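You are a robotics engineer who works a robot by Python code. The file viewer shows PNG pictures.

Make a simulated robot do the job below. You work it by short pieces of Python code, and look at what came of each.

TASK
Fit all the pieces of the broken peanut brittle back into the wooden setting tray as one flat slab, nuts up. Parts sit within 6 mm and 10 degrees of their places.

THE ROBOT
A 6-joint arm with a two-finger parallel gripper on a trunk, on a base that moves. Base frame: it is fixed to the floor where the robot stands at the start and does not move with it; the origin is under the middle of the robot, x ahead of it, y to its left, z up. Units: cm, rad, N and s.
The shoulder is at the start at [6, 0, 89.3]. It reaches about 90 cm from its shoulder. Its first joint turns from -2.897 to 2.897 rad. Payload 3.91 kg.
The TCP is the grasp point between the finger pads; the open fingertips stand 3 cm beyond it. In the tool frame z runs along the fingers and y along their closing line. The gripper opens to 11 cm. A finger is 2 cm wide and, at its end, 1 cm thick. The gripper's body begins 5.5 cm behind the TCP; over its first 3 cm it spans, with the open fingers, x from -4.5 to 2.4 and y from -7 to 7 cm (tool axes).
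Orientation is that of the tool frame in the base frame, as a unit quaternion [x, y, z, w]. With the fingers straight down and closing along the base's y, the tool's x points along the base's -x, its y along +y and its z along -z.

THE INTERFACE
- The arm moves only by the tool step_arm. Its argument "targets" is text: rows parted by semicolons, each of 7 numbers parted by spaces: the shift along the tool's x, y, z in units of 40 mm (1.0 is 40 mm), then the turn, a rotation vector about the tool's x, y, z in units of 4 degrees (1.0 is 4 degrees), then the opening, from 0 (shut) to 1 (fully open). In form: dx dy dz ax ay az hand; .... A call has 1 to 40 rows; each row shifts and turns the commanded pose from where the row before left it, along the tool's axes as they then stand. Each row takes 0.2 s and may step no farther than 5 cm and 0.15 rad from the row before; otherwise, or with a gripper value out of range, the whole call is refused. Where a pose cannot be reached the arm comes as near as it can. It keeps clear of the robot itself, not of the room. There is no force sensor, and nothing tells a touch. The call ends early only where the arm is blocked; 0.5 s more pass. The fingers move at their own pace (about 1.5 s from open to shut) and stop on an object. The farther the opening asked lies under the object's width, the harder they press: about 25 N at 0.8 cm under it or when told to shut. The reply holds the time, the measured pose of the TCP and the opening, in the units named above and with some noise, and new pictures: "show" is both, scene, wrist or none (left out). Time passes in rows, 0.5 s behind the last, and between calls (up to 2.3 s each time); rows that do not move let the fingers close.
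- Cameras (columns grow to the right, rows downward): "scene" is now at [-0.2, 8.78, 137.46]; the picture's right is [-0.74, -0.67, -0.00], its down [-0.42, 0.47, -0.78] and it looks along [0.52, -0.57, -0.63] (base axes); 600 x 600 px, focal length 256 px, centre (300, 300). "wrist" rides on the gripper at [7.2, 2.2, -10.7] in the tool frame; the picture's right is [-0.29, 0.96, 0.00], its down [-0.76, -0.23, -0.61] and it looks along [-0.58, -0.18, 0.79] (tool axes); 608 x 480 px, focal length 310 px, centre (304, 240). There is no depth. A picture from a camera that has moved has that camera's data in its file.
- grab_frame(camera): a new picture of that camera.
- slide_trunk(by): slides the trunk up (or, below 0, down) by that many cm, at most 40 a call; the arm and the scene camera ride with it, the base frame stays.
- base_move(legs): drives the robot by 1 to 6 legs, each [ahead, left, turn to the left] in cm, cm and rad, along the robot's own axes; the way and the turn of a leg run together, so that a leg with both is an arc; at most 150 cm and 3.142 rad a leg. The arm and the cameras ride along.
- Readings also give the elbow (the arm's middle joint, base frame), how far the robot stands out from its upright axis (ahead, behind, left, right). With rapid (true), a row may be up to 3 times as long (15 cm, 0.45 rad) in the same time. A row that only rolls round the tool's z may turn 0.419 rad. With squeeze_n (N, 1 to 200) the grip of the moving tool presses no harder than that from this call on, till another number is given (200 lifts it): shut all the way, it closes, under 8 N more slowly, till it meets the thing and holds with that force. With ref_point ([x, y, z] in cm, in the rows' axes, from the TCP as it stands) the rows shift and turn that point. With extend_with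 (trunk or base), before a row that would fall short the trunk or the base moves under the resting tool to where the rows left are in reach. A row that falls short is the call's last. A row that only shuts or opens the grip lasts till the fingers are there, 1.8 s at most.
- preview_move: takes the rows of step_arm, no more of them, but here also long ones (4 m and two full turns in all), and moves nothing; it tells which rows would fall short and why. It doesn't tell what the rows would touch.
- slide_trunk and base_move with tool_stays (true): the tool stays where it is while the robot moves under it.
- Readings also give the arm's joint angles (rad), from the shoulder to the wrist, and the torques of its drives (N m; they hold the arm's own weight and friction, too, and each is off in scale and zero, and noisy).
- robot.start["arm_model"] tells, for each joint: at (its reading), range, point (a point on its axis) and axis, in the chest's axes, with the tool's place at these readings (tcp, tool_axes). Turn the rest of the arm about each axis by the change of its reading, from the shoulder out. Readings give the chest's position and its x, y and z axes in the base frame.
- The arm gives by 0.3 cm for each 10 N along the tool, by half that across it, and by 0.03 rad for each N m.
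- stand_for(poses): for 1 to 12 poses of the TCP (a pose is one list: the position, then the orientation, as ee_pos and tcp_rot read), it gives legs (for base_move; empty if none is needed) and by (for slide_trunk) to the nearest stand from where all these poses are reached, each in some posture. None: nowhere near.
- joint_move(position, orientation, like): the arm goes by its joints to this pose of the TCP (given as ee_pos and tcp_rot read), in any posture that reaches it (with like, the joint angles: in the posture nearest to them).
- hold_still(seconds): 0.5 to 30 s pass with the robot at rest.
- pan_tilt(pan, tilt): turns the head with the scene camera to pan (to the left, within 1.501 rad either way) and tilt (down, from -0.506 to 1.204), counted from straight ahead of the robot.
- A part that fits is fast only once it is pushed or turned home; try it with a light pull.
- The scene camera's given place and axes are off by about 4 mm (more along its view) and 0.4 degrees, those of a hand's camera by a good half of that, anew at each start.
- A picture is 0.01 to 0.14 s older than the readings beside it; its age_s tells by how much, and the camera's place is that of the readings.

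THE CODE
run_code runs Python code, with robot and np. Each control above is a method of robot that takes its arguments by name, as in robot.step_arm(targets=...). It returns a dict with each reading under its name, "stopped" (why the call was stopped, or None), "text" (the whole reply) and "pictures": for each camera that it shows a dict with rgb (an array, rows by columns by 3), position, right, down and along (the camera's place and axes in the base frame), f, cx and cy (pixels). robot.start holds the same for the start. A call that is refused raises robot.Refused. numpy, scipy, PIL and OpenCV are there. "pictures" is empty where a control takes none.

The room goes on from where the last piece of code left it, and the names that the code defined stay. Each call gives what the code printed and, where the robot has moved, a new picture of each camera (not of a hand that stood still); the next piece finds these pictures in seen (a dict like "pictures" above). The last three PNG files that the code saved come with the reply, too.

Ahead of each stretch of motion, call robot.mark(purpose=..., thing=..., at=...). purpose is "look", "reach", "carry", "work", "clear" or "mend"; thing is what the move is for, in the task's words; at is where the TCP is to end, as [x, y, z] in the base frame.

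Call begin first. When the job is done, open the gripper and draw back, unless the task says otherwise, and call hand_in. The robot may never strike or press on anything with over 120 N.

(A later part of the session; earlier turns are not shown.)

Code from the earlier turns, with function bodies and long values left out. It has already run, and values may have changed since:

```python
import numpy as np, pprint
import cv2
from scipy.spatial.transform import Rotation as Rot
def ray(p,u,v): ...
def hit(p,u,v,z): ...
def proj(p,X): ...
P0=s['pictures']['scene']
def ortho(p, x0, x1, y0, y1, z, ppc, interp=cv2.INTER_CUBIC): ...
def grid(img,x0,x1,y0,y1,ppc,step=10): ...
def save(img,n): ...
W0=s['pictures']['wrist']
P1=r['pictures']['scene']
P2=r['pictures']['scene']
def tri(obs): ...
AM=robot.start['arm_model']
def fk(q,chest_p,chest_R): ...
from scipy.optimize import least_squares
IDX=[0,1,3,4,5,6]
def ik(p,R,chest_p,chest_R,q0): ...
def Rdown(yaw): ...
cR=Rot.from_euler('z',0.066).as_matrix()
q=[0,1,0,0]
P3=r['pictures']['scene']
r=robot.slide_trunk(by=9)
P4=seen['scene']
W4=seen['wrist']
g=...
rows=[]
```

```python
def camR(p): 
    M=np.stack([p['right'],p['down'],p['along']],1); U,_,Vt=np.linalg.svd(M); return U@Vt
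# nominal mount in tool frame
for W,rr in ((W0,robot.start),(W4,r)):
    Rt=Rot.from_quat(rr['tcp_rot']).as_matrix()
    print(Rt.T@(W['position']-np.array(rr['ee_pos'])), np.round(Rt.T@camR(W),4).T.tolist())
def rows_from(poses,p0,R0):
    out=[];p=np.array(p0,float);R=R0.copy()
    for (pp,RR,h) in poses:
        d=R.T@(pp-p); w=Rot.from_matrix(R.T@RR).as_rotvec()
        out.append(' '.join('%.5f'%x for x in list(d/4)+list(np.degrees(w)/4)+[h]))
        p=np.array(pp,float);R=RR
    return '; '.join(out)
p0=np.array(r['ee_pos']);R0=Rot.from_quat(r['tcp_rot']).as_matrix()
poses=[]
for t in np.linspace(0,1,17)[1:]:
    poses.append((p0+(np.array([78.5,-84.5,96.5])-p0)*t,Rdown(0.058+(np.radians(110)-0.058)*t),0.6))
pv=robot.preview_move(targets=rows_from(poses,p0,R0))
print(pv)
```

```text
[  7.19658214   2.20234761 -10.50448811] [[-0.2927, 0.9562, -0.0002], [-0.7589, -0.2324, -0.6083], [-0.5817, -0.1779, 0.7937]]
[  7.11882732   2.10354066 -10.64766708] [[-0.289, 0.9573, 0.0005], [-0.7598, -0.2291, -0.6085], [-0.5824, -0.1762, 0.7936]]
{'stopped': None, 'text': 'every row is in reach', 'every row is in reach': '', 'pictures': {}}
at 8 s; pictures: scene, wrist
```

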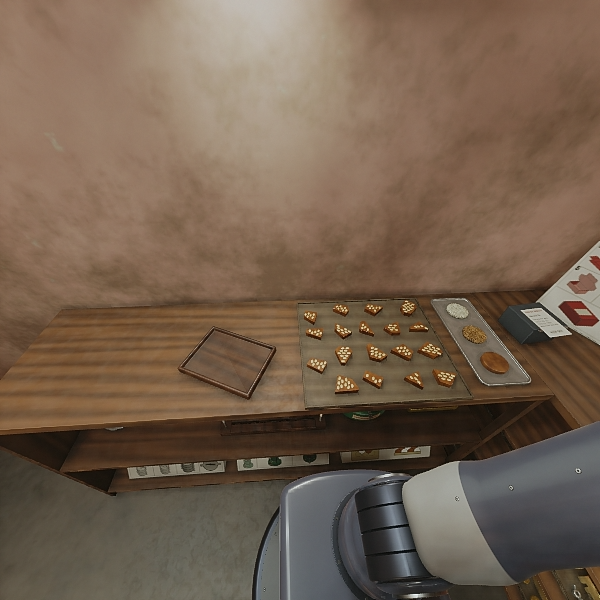

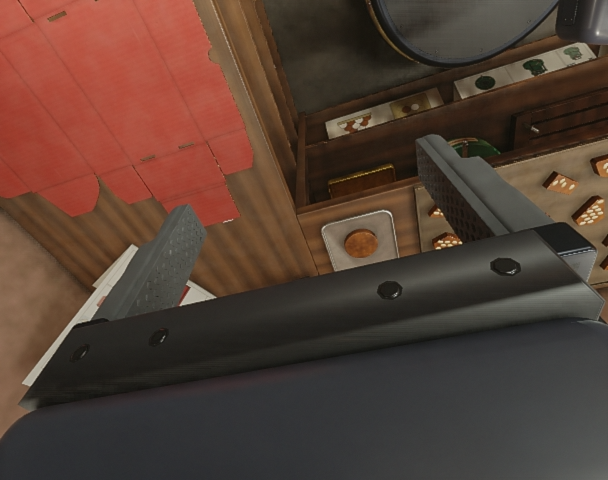

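```python
LOG=[]  # (reading, wrist picture)
MNT=[]
def note_reading(rr,W):
    Rt=Rot.from_quat(rr['tcp_rot']).as_matrix()
    MNT.append((Rt.T@(W['position']-np.array(rr['ee_pos'])),Rt.T@camR(W)))
note_reading(robot.start,W0);note_reading(r,W4)
def mount():
    return np.mean([m[0] for m in MNT],0), Rot.from_matrix(np.array([m[1] for m in MNT])).mean().as_matrix()
def tcp_from(W):
    t,Rm=mount(); Rt=camR(W)@Rm.T
    return W['position']-Rt@t, Rt
def yaw_of(R): return np.arctan2(-R[0,1],R[1,1])
def smooth(x): x=np.clip(x,0,1); return x*x*(3-2*x)
def timed(P,RR,H,vmax=4.2,wmax=0.143,acc=0.34,slow=None):
    # dense path -> rows, eased at both ends
    n=len(P); dp=np.linalg.norm(np.diff(P,axis=0),axis=1)
    dw=np.array([np.linalg.norm(Rot.from_matrix(RR[i].T@RR[i+1]).as_rotvec()) for i in range(n-1)])
    v=np.full(n-1,vmax) if slow is None else np.minimum(vmax,slow[:-1])
    ds=np.maximum(np.maximum(dp/v,dw/wmax),1e-7); S=np.r_[0,np.cumsum(ds)]; L=S[-1]
    N=1
    while True:
        k=np.arange(N); w=np.minimum(1,np.minimum((k+1)*acc,(N-k)*acc))
        if w.sum()>=L: break
        N+=1
    ss=np.cumsum(w)/w.sum()*L; out=[]
    for s_ in ss:
        u=np.interp(s_,S,np.arange(n)); i=min(int(u),n-2); f=u-i
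        Ri=RR[i]@Rot.from_rotvec(f*Rot.from_matrix(RR[i].T@RR[i+1]).as_rotvec()).as_matrix()
        out.append((P[i]*(1-f)+P[i+1]*f,Ri,float(H[i]*(1-f)+H[i+1]*f)))
    return out
CMD={'p':None,'R':None,'h':1.0}
CMD['p'],CMD['R']=tcp_from(W4)
def run(poses,**kw):
    rr=robot.step_arm(targets=rows_from(poses,CMD['p'],CMD['R']),show='both',**kw)
    CMD['p'],CMD['R'],CMD['h']=np.array(poses[-1][0]),poses[-1][1],poses[-1][2]
    W=rr['pictures']['wrist']; note_reading(rr,W); LOG.append(rr)
    p,R=tcp_from(W)
    print('rows',len(poses),'t',rr['time_s'],'stopped',rr['stopped'],'gap',rr['finger_gap'],'tcp',np.round(p,2),'read',rr['ee_pos'],'err',np.round(p-CMD['p'],2),'roterr',np.round(Rot.from_matrix(R@CMD['R'].T).as_rotvec(),4))
    return rr
def line(p1,yaw1,h1,y0=None,n=60,**kw):
    p0=CMD['p'];y0=yaw_of(CMD['R']) if y0 is None else y0
    t=np.linspace(0,1,n)
    P=p0+(np.array(p1)-p0)*t[:,None]
    E=Rot.from_matrix(CMD['R']@Rdown(y0).T).as_rotvec()
    RR=[Rot.from_rotvec(E*(1-a)).as_matrix()@Rdown(y0+(yaw1-y0)*a) for a in t]
    return timed(P,RR,CMD['h']+(h1-CMD['h'])*t,**kw)
robot.mark(purpose="look", thing="outlines of the brittle pieces", at=[78.5,-84.5,96.5])
ps=line([78.5,-84.5,96.5],np.radians(110),0.55)
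r=run(ps);print(r['text'])
```

```text
rows 16 t 12.2 stopped None gap 6.07 tcp [ 78.6  -84.54  96.45] read [78.69, -84.55, 96.45] err [ 0.1  -0.04 -0.05] roterr [-0.0038  0.0025 -0.003 ]
time_s: 12.2
ee_pos: [78.69, -84.55, 96.45]
tcp_rot: [0.818, -0.575, 0.0, 0.002]
finger_gap: 6.07
joint angles: [0.531, 0.703, 0.0, 1.11, -0.003, 1.328, -2.388]
joint torques: [-0.03, -14.93, 2.58, -8.23, -0.02, 0.16, 0.01]
elbow: [49.98, -69.85, 127.95]
joints allow a turn about the tool's z of: [5.411, -0.524]
trunk travel left (down, up): [-42.3, 16.7]
robot x, y, heading: [25.13, -60.83, 0.055]
stands out: [57.9, 29.6, 29.6, 37.1]
chest position: [25.4, -60.53, 98.3]
chest axes: [[0.9983, 0.0583, -0.0008], [-0.0583, 0.9983, 0.0002], [0.0008, -0.0001, 1.0]]
head pan, tilt: [-0.052, 0.75]
at 12 s; pictures: scene, wrist
```

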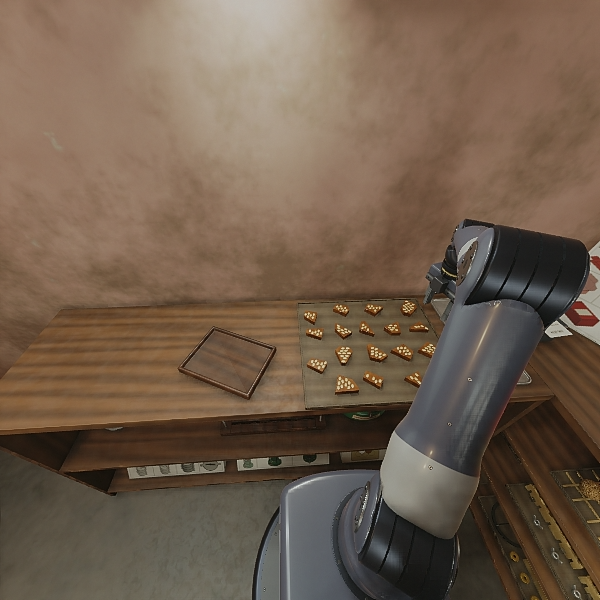

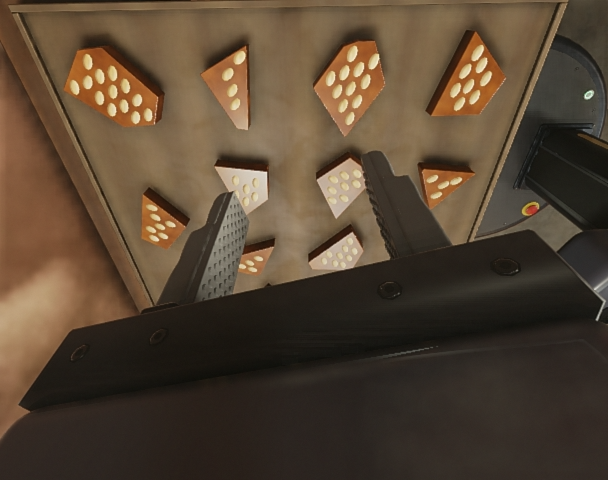

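```python
def wavg(n=4,cam='wrist'):
    ps=[robot.grab_frame(camera=cam)['pictures'][cam] for i in range(n)]
    W=dict(ps[-1]); W['rgbf']=np.mean([p['rgb'].astype(np.float32) for p in ps],0); W['rgb']=np.clip(W['rgbf']+0.5,0,255).astype(np.uint8)
    W['sd']=float(np.std([p['rgb'].astype(np.float32) for p in ps],0).mean())
    return W
V=[wavg()]
print(V[0]['sd'],V[0]['position'],r['pictures']['wrist']['position'])
for y in (-75.3,-66,-56.8,-48):
    x=78.5+(-84.5-y)*0.06
    robot.mark(purpose="look", thing="outlines of the brittle pieces", at=[x,y,95.5])
    r=run(line([x,y,95.5],np.radians(110),0.55))
    V.append(wavg())
save(np.vstack([np.hstack([V[1]['rgb'][:320],V[2]['rgb'][:320]]),np.hstack([V[3]['rgb'][:320],V[4]['rgb'][:320]])]),'a.png')
```

```text
2.695150852203369 [ 78.99 -91.95 107.06] [ 78.99 -91.95 107.06]
rows 5 t 13.5 stopped None gap 6.07 tcp [ 77.78 -75.23  95.49] read [77.89, -75.08, 95.48] err [-0.17  0.07 -0.01] roterr [-0.0059  0.0025 -0.0039]
rows 5 t 15.1 stopped None gap 6.07 tcp [ 77.48 -65.96  95.6 ] read [77.54, -65.91, 95.59] err [0.09 0.04 0.1 ] roterr [-0.005   0.0021 -0.0041]
rows 5 t 16.7 stopped None gap 6.07 tcp [ 76.95 -56.8   95.48] read [76.88, -56.72, 95.47] err [ 0.11  0.   -0.02] roterr [-0.0035  0.0029 -0.0044]
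rows 5 t 18.4 stopped None gap 6.07 tcp [ 76.4  -47.89  95.47] read [76.42, -47.96, 95.4] err [ 0.09  0.11 -0.03] roterr [-0.0028  0.0023 -0.0033]
at 18 s; pictures: scene, wrist, a.png
```

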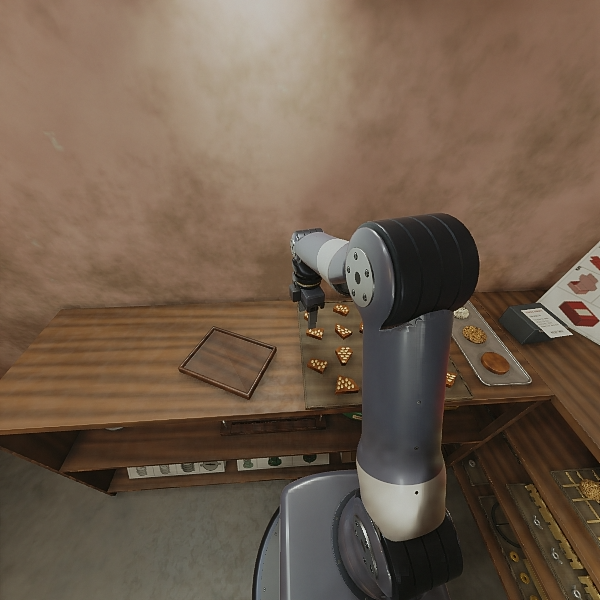

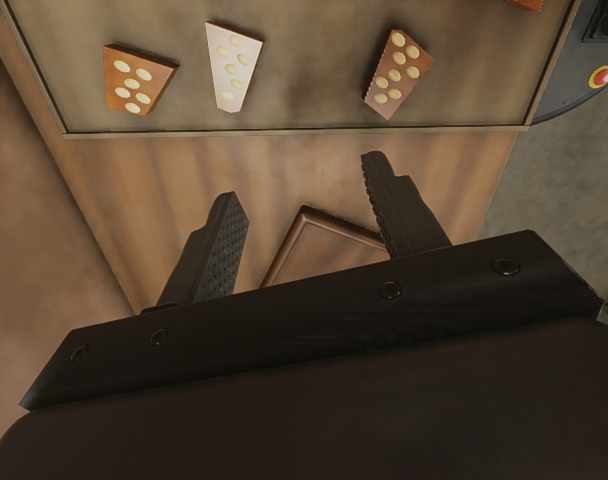

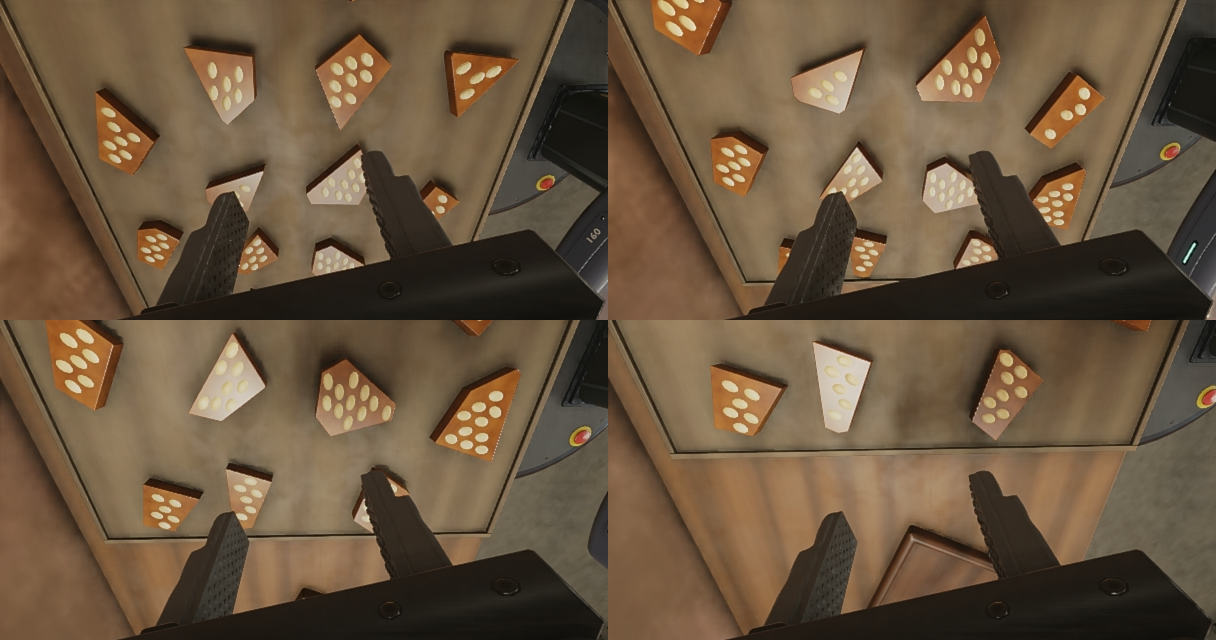

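```python
V=[dict(v) for v in V]
import pickle
pickle.dump({'V':V,'P':[P0,P1,P2,P3,P4]},open('views.pkl','wb'))
def nutmask(img):
    f=img.astype(np.float32)
    return f
ims=[]
for v in V[:4]:
    ims.append(grid(ortho(v,57,101,-92,-42,80.3,14),57,101,-92,-42,14))
save(np.vstack([np.hstack(ims[:2]),np.hstack(ims[2:])]),'a.png')
save(cv2.resize(V[1]['rgb'][:290,60:560],None,fx=3,fy=3,interpolation=cv2.INTER_CUBIC),'b.png')
```

```text
at 18 s; pictures: a.png, b.png
```

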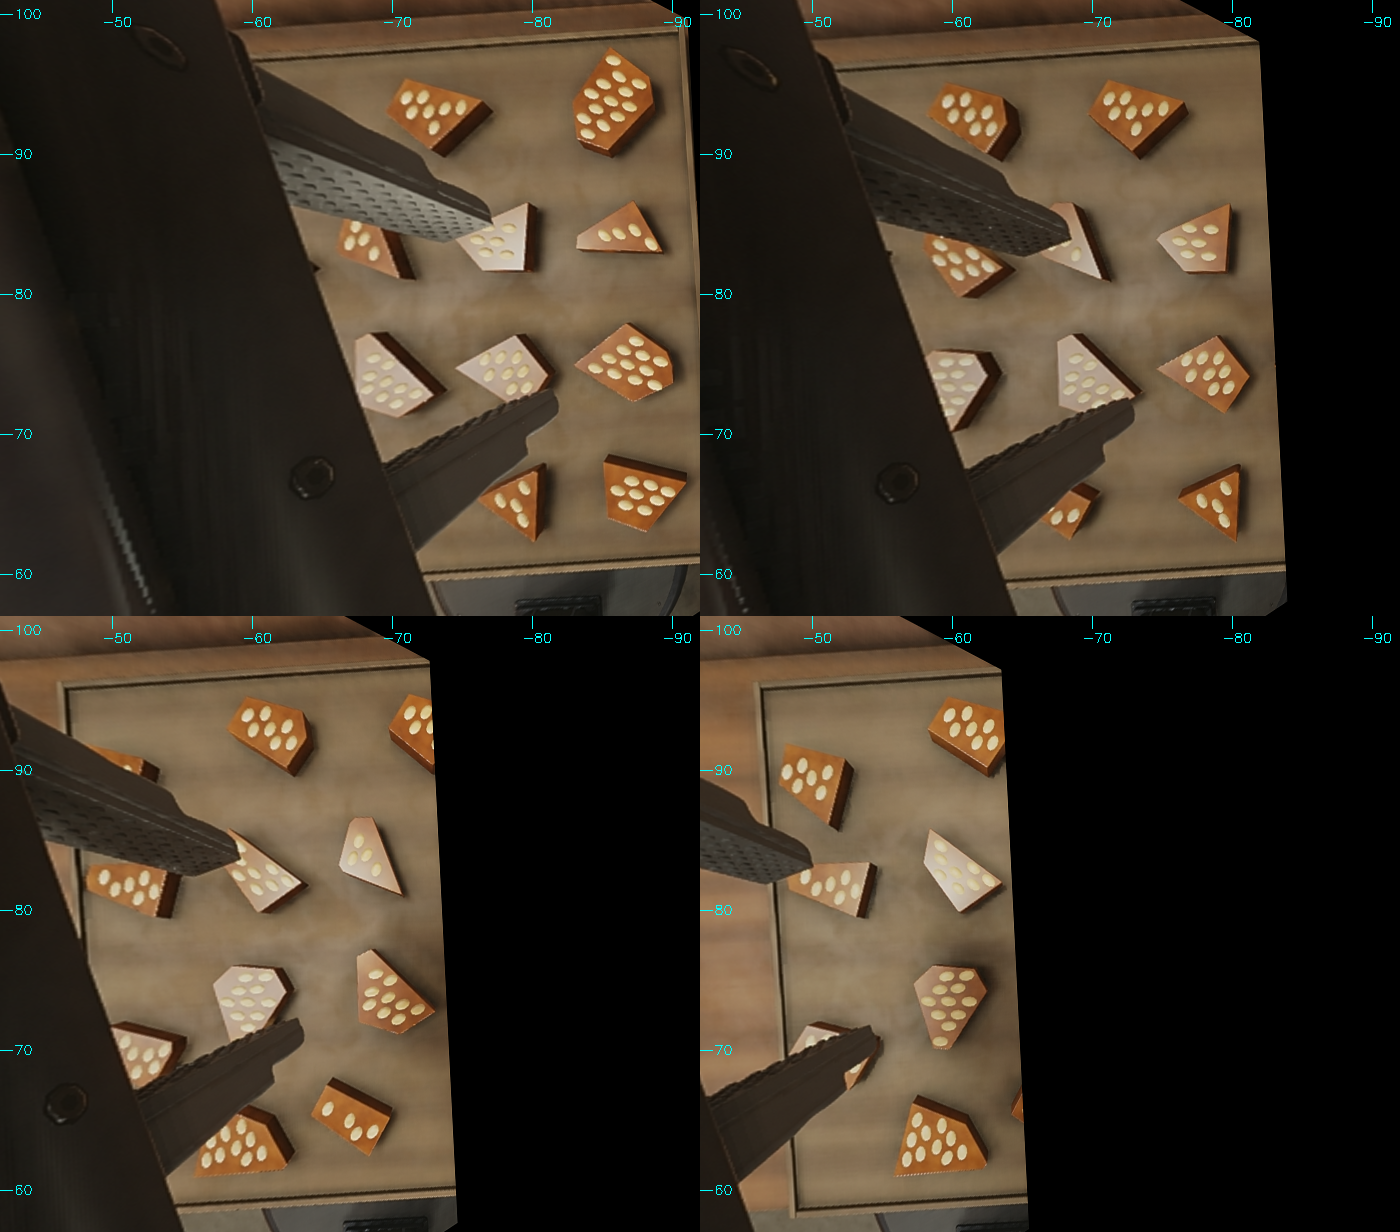

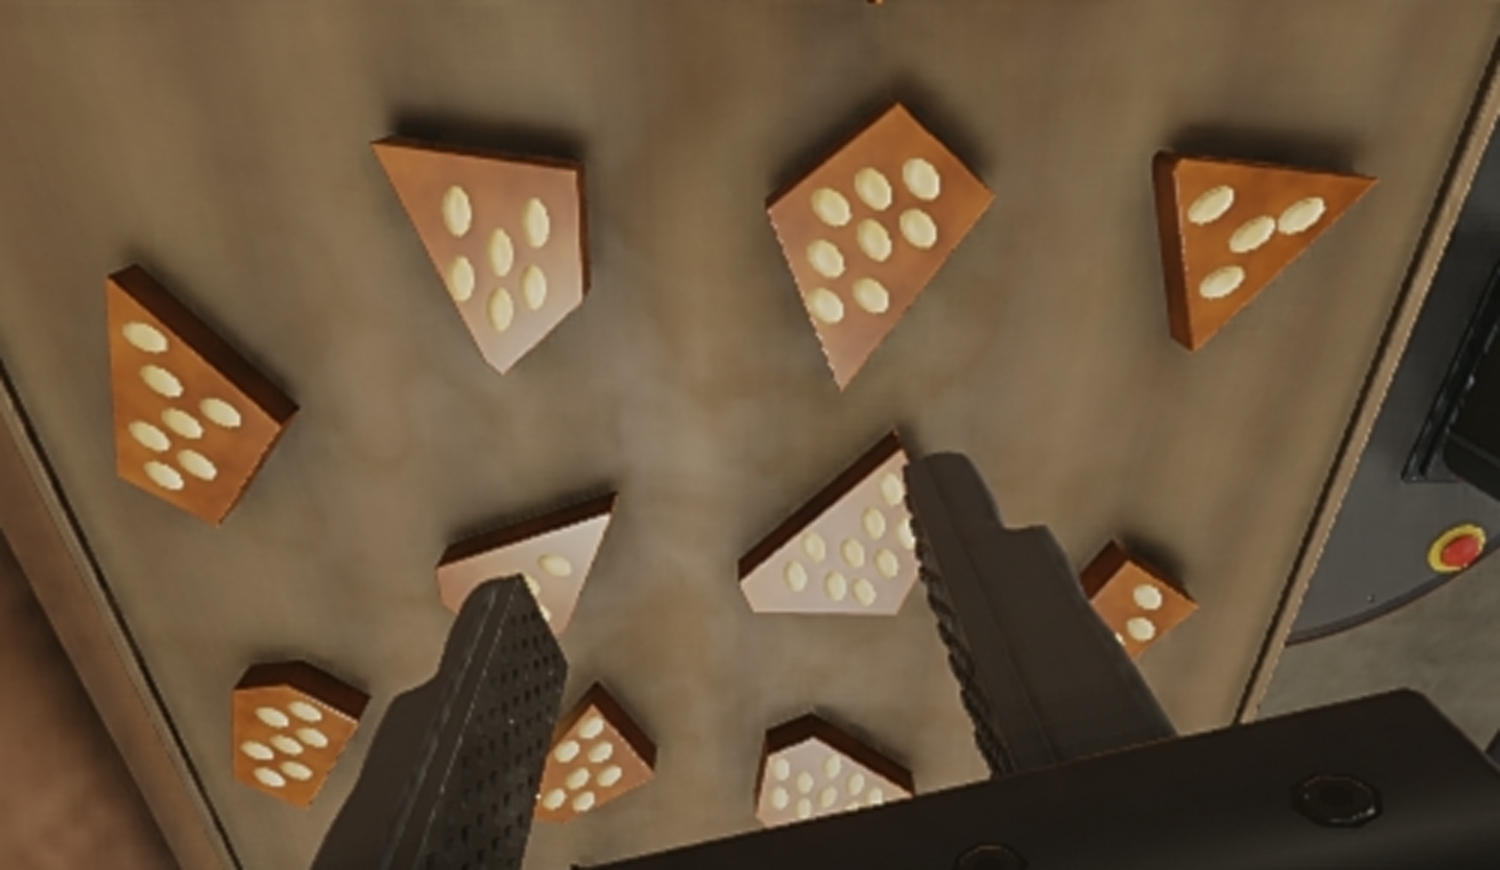

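```python
C0=dict(A=(89.5,-50.5,4),B=(92.5,-61.5,2),C=(93,-73,1),D=(93.5,-86,0),E=(81.5,-51,4),F=(83,-60.5,3),G=(84,-68.5,2),H=(84,-77.5,1),I=(84.5,-86,0),J=(69.5,-51.5,4),K=(73.5,-60,3),L=(74,-70,2),M=(74.5,-78,1),N=(75,-86.5,0),O=(63.5,-59,3),P=(65,-67,2),Q=(65,-78.5,1),R=(65.5,-88,0))
names=list(C0)
def crop(n):
    x,y,k=C0[n]; im_=ortho(V[k],x-5,x+5,y-5,y+5,80.3,40).copy()
    cv2.putText(im_,n,(8,28),0,1,(0,255,255),2); return im_
for j,nm in enumerate(['a.png','b.png']):
    ims=[crop(n) for n in names[9*j:9*j+9]]
    save(np.vstack([np.hstack(ims[3*i:3*i+3]) for i in range(3)]),nm)
```

```text
at 18 s; pictures: a.png, b.png
```

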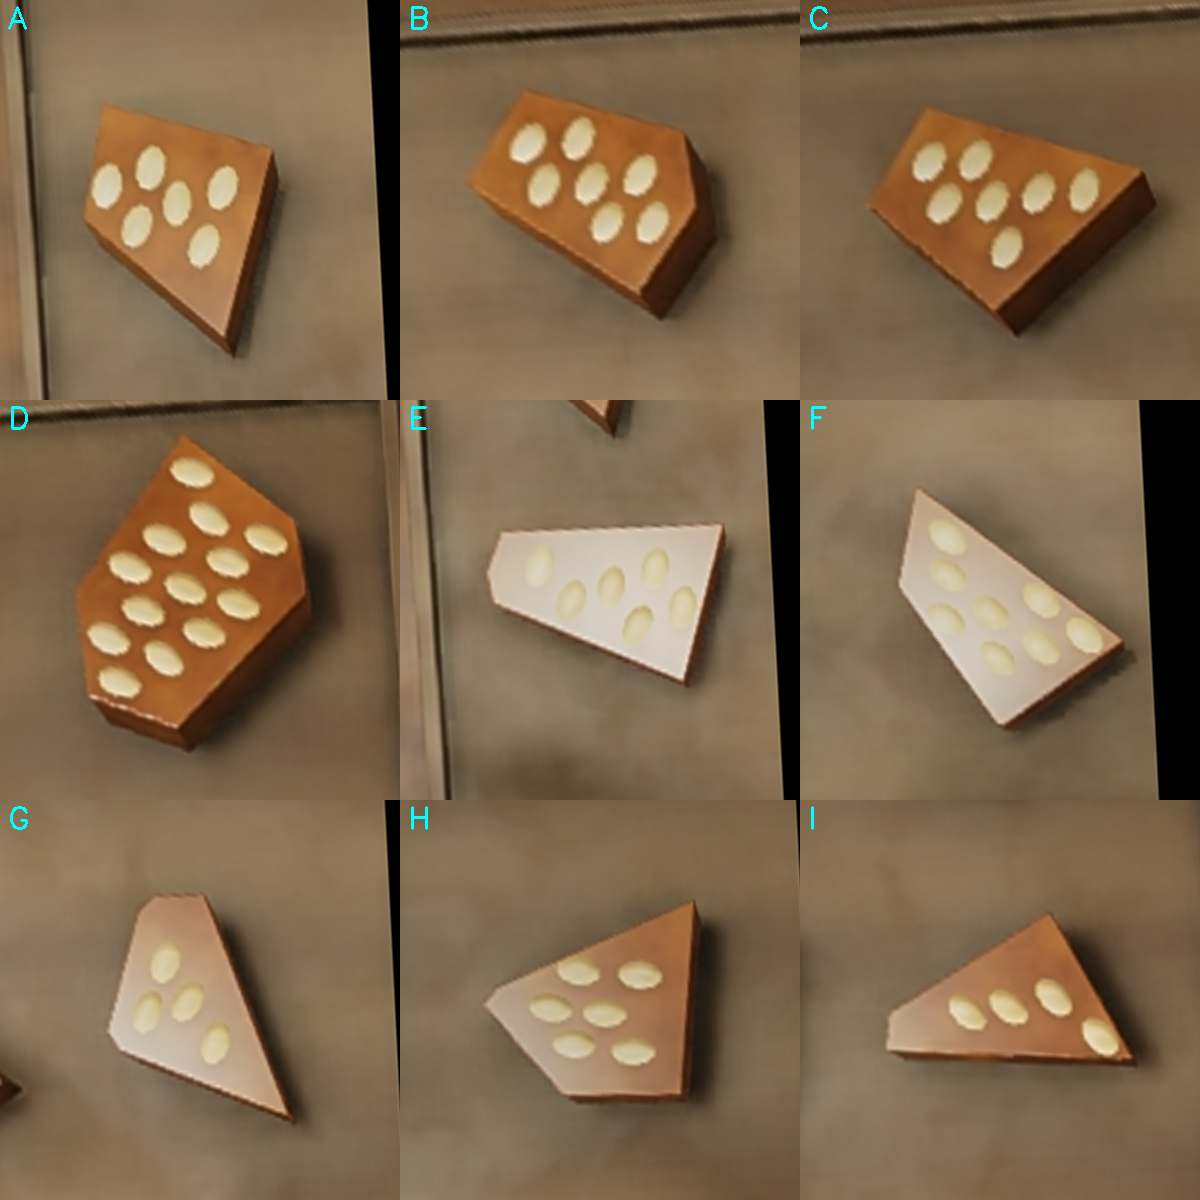

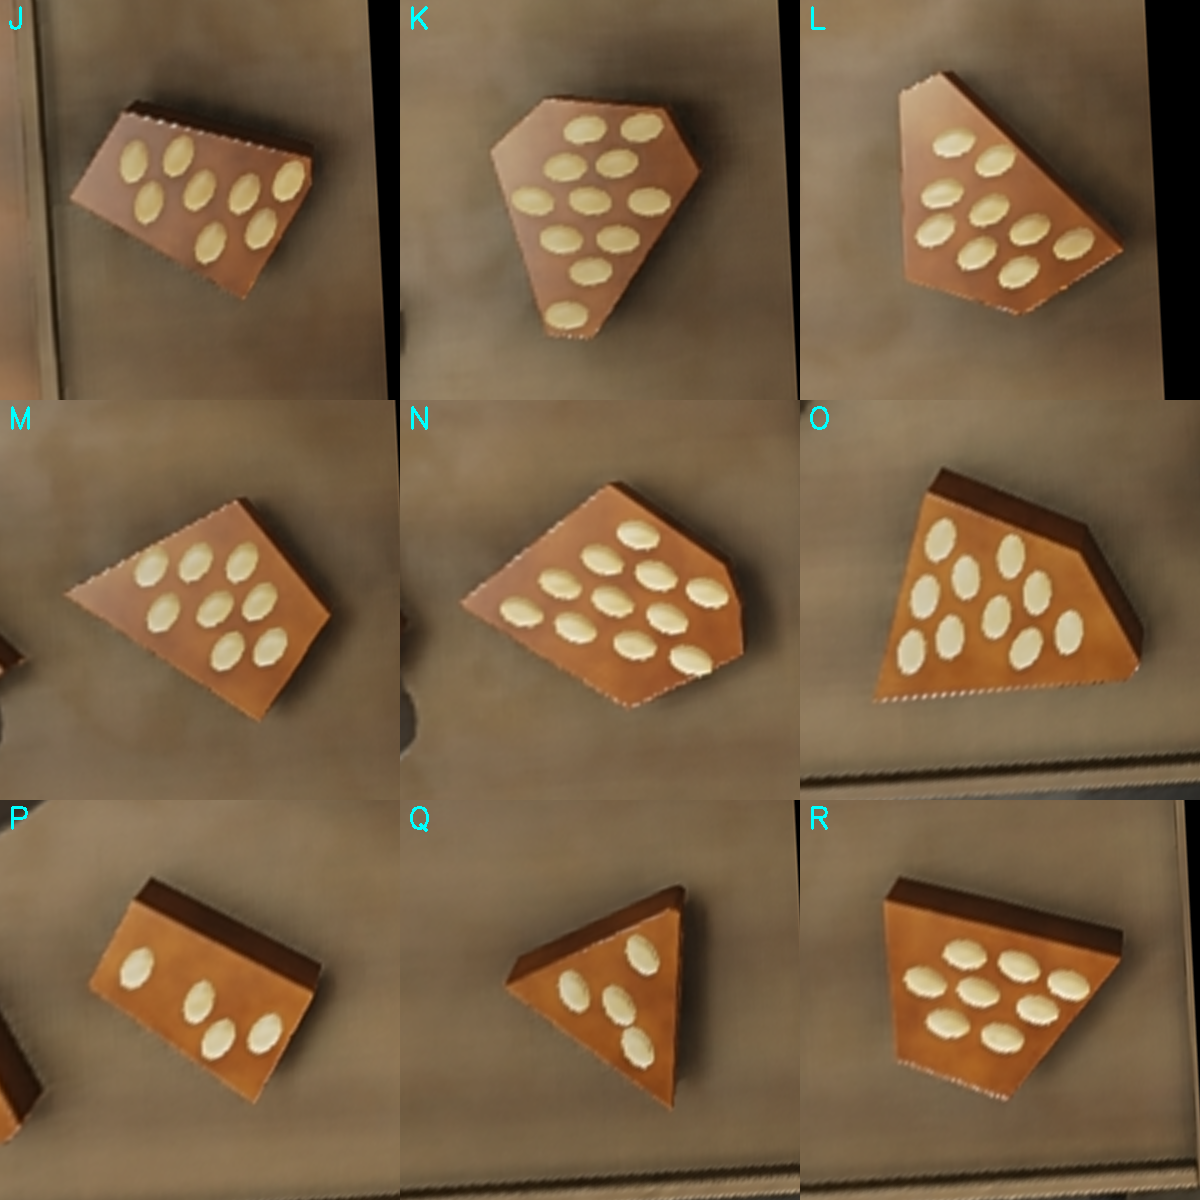

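```python
VP=dict(
A=[(102,102),(272,149),(227,341),(84,217)],
B=[(525,89),(683,131),(695,203),(643,293),(467,182)],
C=[(926,107),(1143,171),(996,313),(868,205)],
D=[(182,434),(295,519),(304,594),(178,727),(88,695),(77,595)],
E=[(501,533),(722,525),(684,681),(495,601),(487,572)],
F=[(918,488),(1121,642),(1001,725),(899,583)],
G=[(154,895),(204,896),(291,1116),(120,1049),(108,1030),(139,910)],
H=[(693,902),(682,1095),(567,1095),(485,1003)],
I=[(1049,913),(1134,1060),(887,1049),(890,1016)],
J=[(124,112),(310,157),(311,182),(245,298),(71,198)],
K=[(543,99),(664,109),(699,171),(595,338),(548,335),(491,150)],
L=[(940,73),(1122,250),(1021,315),(906,279),(899,94)],
M=[(238,501),(329,615),(261,720),(65,595)],
N=[(610,485),(728,566),(741,605),(742,654),(629,708),(460,603)],
O=[(926,492),(1081,551),(1138,665),(1127,679),(874,701)],
P=[(134,899),(313,991),(256,1103),(90,987)],
Q=[(680,905),(672,1108),(504,984)],
R=[(884,899),(1121,958),(1007,1099),(898,1060)])
def area(P): return 0.5*np.sum(P[:,0]*np.roll(P[:,1],-1)-P[:,1]*np.roll(P[:,0],-1))
def centroid(P):
    Q=np.roll(P,-1,0); c=P[:,0]*Q[:,1]-P[:,1]*Q[:,0]; return ((P+Q)*c[:,None]).sum(0)/(3*c.sum())
POLY={}
for n in names:
    x,y,k=C0[n]; a=np.array(VP[n],float)%400
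    P=np.stack([x+5-a[:,1]/40,y+5-a[:,0]/40],1)
    if area(P)<0:P=P[::-1]
    POLY[n]=P
from scipy.ndimage import map_coordinates,gaussian_filter1d
def samp(W,X):
    uv=proj(W,X); im_=W.get('rgbf',W['rgb']).astype(np.float32) if 'coef' not in W else None
    if 'coef' not in W:
        from scipy.ndimage import spline_filter
        W['coef']=[spline_filter(im_[...,c],3) for c in range(3)]
    return np.stack([map_coordinates(W['coef'][c],[uv[...,1]-0.5,uv[...,0]-0.5],order=3,prefilter=False,mode='nearest') for c in range(3)],-1)
def edge_off(W,a,b,z,rng=0.14,nseg=None):
    L=np.linalg.norm(b-a);t=(b-a)/L;nn=np.array([t[1],-t[0]])
    nseg=nseg or max(1,int(L/0.7)); out=[]
    m=min(0.2,L*0.25); e=np.linspace(m,L-m,nseg+1); d=np.arange(-0.3,0.3001,0.01)
    for i in range(nseg):
        ss=np.linspace(e[i],e[i+1],12)
        X=a+ss[:,None,None]*t+d[None,:,None]*nn; X=np.concatenate([X,np.full(X.shape[:2]+(1,),z)],-1)
        pr=samp(W,X).mean(0)
        g=np.linalg.norm(gaussian_filter1d(pr,3,axis=0,order=1),axis=1)
        g[np.abs(d)>rng]=0; j=g.argmax(); out.append(((e[i]+e[i+1])/2,d[j],g[j]))
    return np.array(out),t,nn,L
def refine(W,P,z):
    lines=[]
    for i in range(len(P)):
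        a,b=P[i],P[(i+1)%len(P)]
        o,t,nn,L=edge_off(W,a,b,z)
        if len(o)>=3:
            f=least_squares(lambda x:(x[0]+x[1]*(o[:,0]-L/2)-o[:,1]),[np.median(o[:,1]),0],loss='cauchy',f_scale=0.02).x
        else: f=[o[:,1].mean(),0]
        a2=a+nn*(f[0]-f[1]*L/2);b2=b+nn*(f[0]+f[1]*L/2);t2=(b2-a2)/np.linalg.norm(b2-a2);n2=np.array([t2[1],-t2[0]])
        lines.append((n2,n2@a2))
    return np.array([np.linalg.solve(np.array([lines[i-1][0],lines[i][0]]),[lines[i-1][1],lines[i][1]]) for i in range(len(P))])
PR={n:refine(V[C0[n][2]],POLY[n],80.3) for n in names}
for n in names:
    P=PR[n];E=np.roll(P,-1,0)-P;Ls=np.linalg.norm(E,axis=1);an=np.arctan2(E[:,1],E[:,0]);ia=180-np.degrees((an-np.roll(an,1))%(2*np.pi))
    print(n,'area %.1f'%area(P),'len',np.round(Ls,2),'ang',np.round(ia,1),'moved %.2f'%np.abs(P-POLY[n]).max())
print(sum(area(PR[n]) for n in names))
for j,nm in enumerate(['a.png','b.png']):
    ims=[]
    for n in names[9*j:9*j+9]:
        x,y,k=C0[n];im_=crop(n);P=PR[n]
        pts=np.stack([(y+5-P[:,1])*40-0.5,(x+5-P[:,0])*40-0.5],1)
        for q in pts: cv2.circle(im_,tuple(np.round(q*16).astype(int)),32,(0,255,255),-1,cv2.LINE_AA,4)
        ims.append(im_)
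    save(np.vstack([np.hstack(ims[3*i:3*i+3]) for i in range(3)]),nm)
```

```text
A area 16.4 len [4.45 4.91 4.43 3.01] ang [124.   64.1  90.1  81.8] moved 0.14
B area 17.3 len [5.11 2.63 1.88 4.14 2.71] ang [ 90.9  91.  136.6 114.  107.4] moved 0.14
C area 18.3 len [4.15 5.11 5.63 2.85] ang [ 98.6  96.5  59.9 105. ] moved 0.04
D area 26.2 len [2.69 2.34 4.65 1.82 3.58 4.71] ang [139.5 115.4 114.5 129.5 134.2  87. ] moved 0.11
E area 15.3 len [0.76 5.09 4.03 5.53 1.11] ang [144.8 127.8  81.8  73.9 111.6] moved 0.06
F area 15.4 len [4.35 3.77 6.42 2.51] ang [133.9  90.5  71.8  63.9] moved 0.08
G area 13.4 len [3.07 0.56 4.51 5.85 1.23 0.57] ang [149.5 133.2 143.7  47.6 112.1 133.9] moved 0.07
H area 16.2 len [3.22 2.92 4.87 5.9 ] ang [ 73.2 131.2  94.   61.6] moved 0.15
I area 12.8 len [0.94 6.17 4.2  4.72] ang [127.3  86.6  58.4  87.7] moved 0.06
J area 16.3 len [5.04 3.32 0.7  4.82 2.53] ang [ 88.5  90.3 147.3 105.9 108. ] moved 0.07
K area 20.2 len [4.85 1.1  4.96 1.82 2.99 1.89] ang [117.  111.1 119.  117.9 124.4 130.6] moved 0.06
L area 19.9 len [4.68 3.09 3.01 6.39 1.14] ang [115.7 108.5 129.9  77.3 108.6] moved 0.04
M area 18.4 len [5.85 3.21 3.72 4.92] ang [ 61.9  90.  107.8 100.3] moved 0.06
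N area 22.9 len [5.02 3.17 1.07 1.24 3.6  4.79] ang [ 71.  122.1 114.5 162.7 143.4 106.3] moved 0.20
O area 22.0 len [6.27 0.59 3.12 4.13 5.31] ang [ 72.2 132.  113.1 140.6  82.1] moved 0.09
P area 14.0 len [5.12 3.   5.12 2.48] ang [95.3 85.2 89.  90.5] moved 0.09
Q area 10.9 len [5.2  5.03 4.85] ang [60.  56.5 63.5] moved 0.05
R area 18.3 len [2.95 4.6  6.17 4.07] ang [114.8 108.7  65.1  71.4] moved 0.08
314.02973110906396
at 18 s; pictures: a.png, b.png
```

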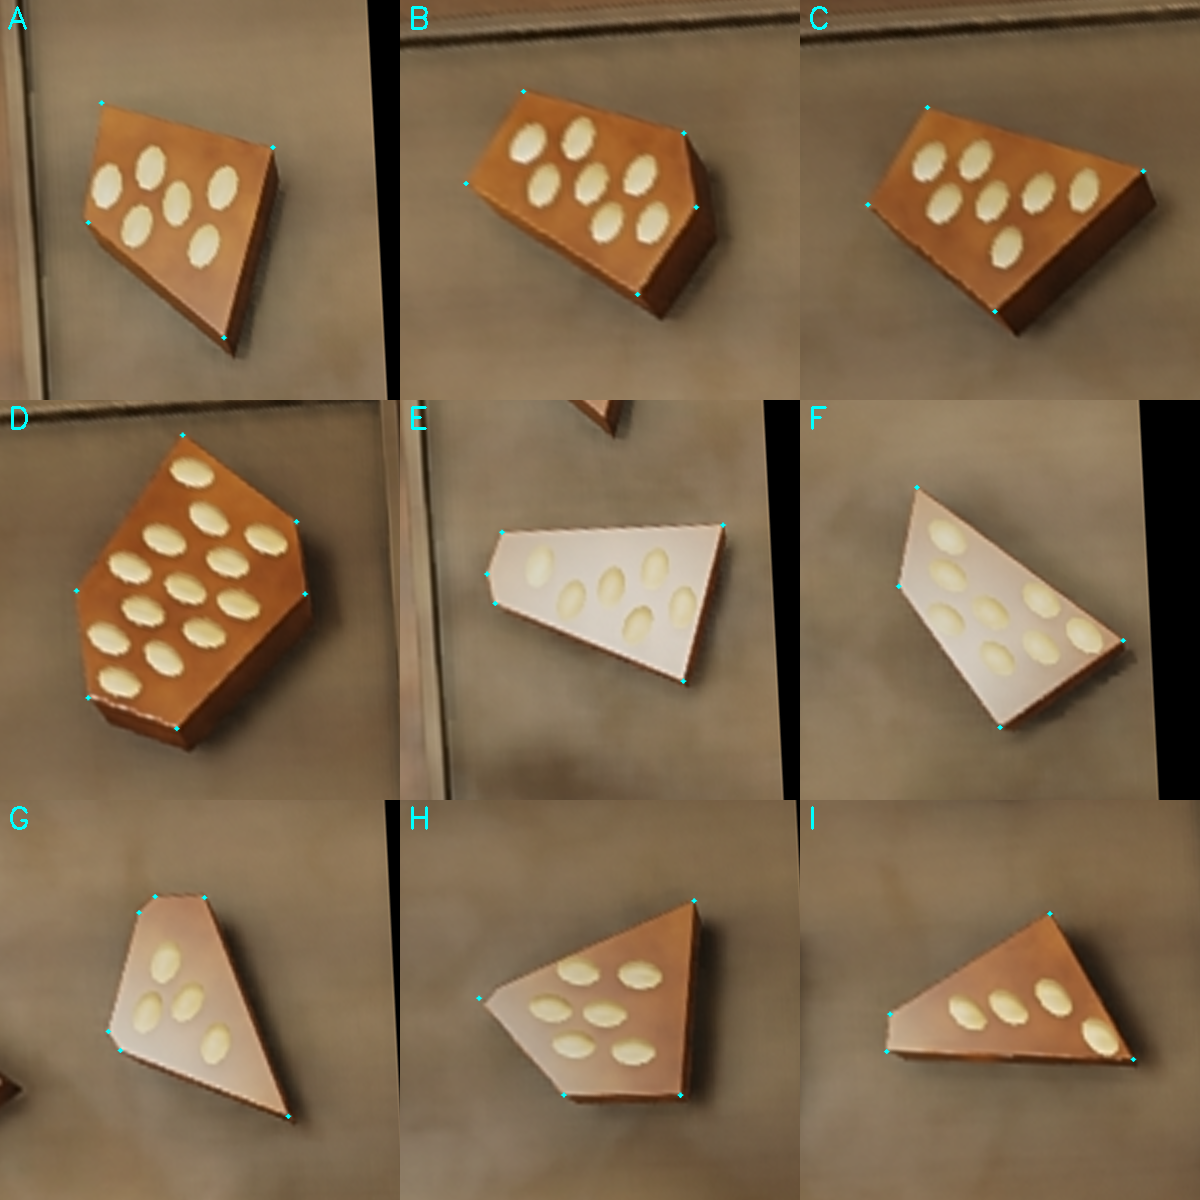

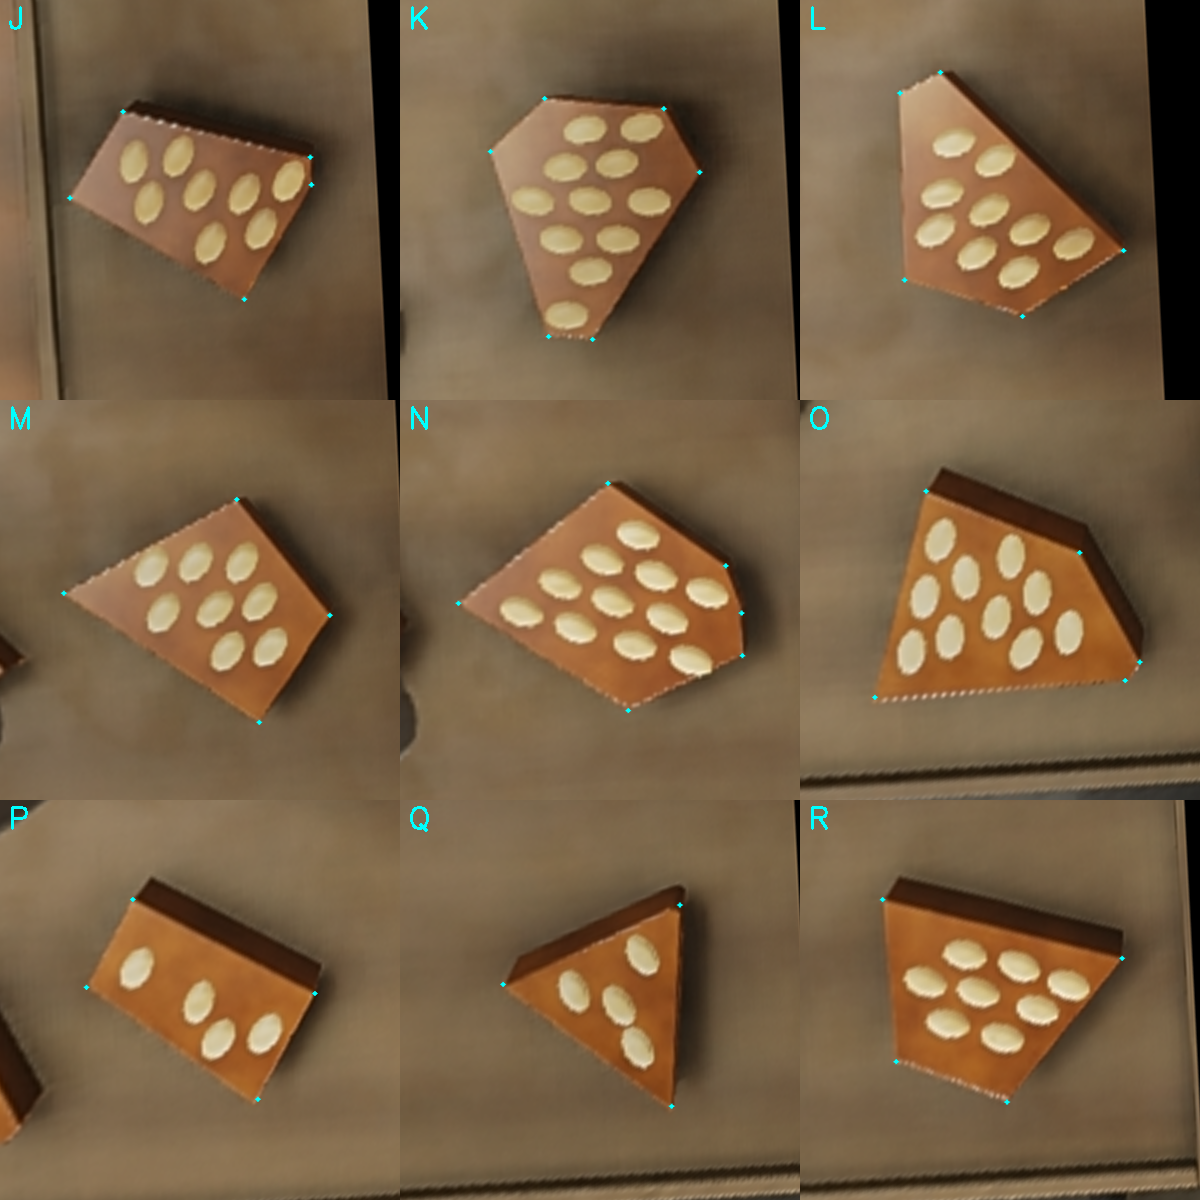

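```python
# z of tops from pairs of views
def visible_ok(W,X,k):
    uv=proj(W,X)
    if (uv[...,0]<4).any() or (uv[...,0]>604).any() or (uv[...,1]<4).any(): return False
    return not FM[np.clip(uv[...,1].astype(int),0,479),np.clip(uv[...,0].astype(int),0,607)].any()
FM=np.zeros((480,608),np.uint8)
cv2.fillPoly(FM,[np.array([(0,480),(15,398),(70,323),(152,298),(185,228),(205,218),(216,190),(236,186),(253,220),(238,288),(385,256),(357,160),(362,147),(384,147),(396,172),(412,172),(456,241),(530,226),(608,285),(608,480)])],1)
def nut_pts(W,P,z):
    c=centroid(P);o=ortho(dict(W),c[0]-5,c[0]+5,c[1]-5,c[1]+5,z,40).astype(np.float32)
    m=np.zeros((400,400),np.uint8);cv2.fillPoly(m,[np.round(np.stack([(c[1]+5-P[:,1])*40,(c[0]+5-P[:,0])*40],1)).astype(np.int32)],1)
    m=cv2.dilate(m,np.ones((7,7),np.uint8))
    f=cv2.GaussianBlur((o[...,1]-0.75*o[...,0]-0.25*o[...,2]+0*o[...,1])/(o.sum(-1)+1)*3,(0,0),1.5)
    return f,m,c
res=[]
for n in names:
    P=PR[n];k0=C0[n][2]
    for k in range(5):
        if k==k0: continue
        ds=[]
        for i in range(len(P)):
            a,b=P[i],P[(i+1)%len(P)]
            if np.linalg.norm(b-a)<2: continue
            X=np.c_[np.linspace(a,b,8),np.full(8,80.3)]
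            if not visible_ok(V[k],X,k): continue
            o,t,nn,L=edge_off(V[k],a,b,80.3,rng=0.2)
            mid=(a+b)/2
            sens=lambda W:-(mid-W['position'][:2])@nn/(W['position'][2]-80.3)*-1
            ds.append((np.median(o[:,1]),sens(V[k])-sens(V[k0]),sens(V[k])))
        for d in ds: res.append((n,k)+d)
R_=np.array([x[2:] for x in res])
f=least_squares(lambda x:R_[:,0]-x[0]*R_[:,1]-x[1],[0,0],loss='cauchy',f_scale=0.03)
print('n',len(R_),'dz',f.x,'rms',np.median(np.abs(f.fun)))
# thickness
tt=[]
for n in names:
    P=PR[n];W=V[C0[n][2]]
    for i in range(len(P)):
        a,b=P[i],P[(i+1)%len(P)];L=np.linalg.norm(b-a);t=(b-a)/L;nn=np.array([t[1],-t[0]]);s_=(W['position'][:2]-(a+b)/2)@nn/(W['position'][2]-79)
        if s_>0.3 and L>2:
            o,_,_,_=edge_off(W,a,b,79.0,rng=0.22); tt.append((n,round(s_,2),round(79-np.median(o[:,1])/s_,2)))
print(tt)
ims=[grid(ortho(p,56,88,-41,-7,80,22),56,88,-41,-7,22,5) for p in (P2,P3,P4,V[4])]
save(np.vstack([np.hstack(ims[:2]),np.hstack(ims[2:])]),'a.png')
```

```text
n 36 dz [0.09139881 0.00925001] rms 0.058100634924563535
[('B', np.float64(0.59), np.float64(78.76)), ('C', np.float64(0.57), np.float64(78.77)), ('D', np.float64(0.3), np.float64(78.84)), ('D', np.float64(0.45), np.float64(78.78)), ('O', np.float64(0.33), np.float64(78.79)), ('O', np.float64(0.48), np.float64(78.79)), ('P', np.float64(0.47), np.float64(78.77)), ('Q', np.float64(0.33), np.float64(78.79)), ('R', np.float64(0.44), np.float64(78.75))]
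at 18 s; pictures: a.png
```

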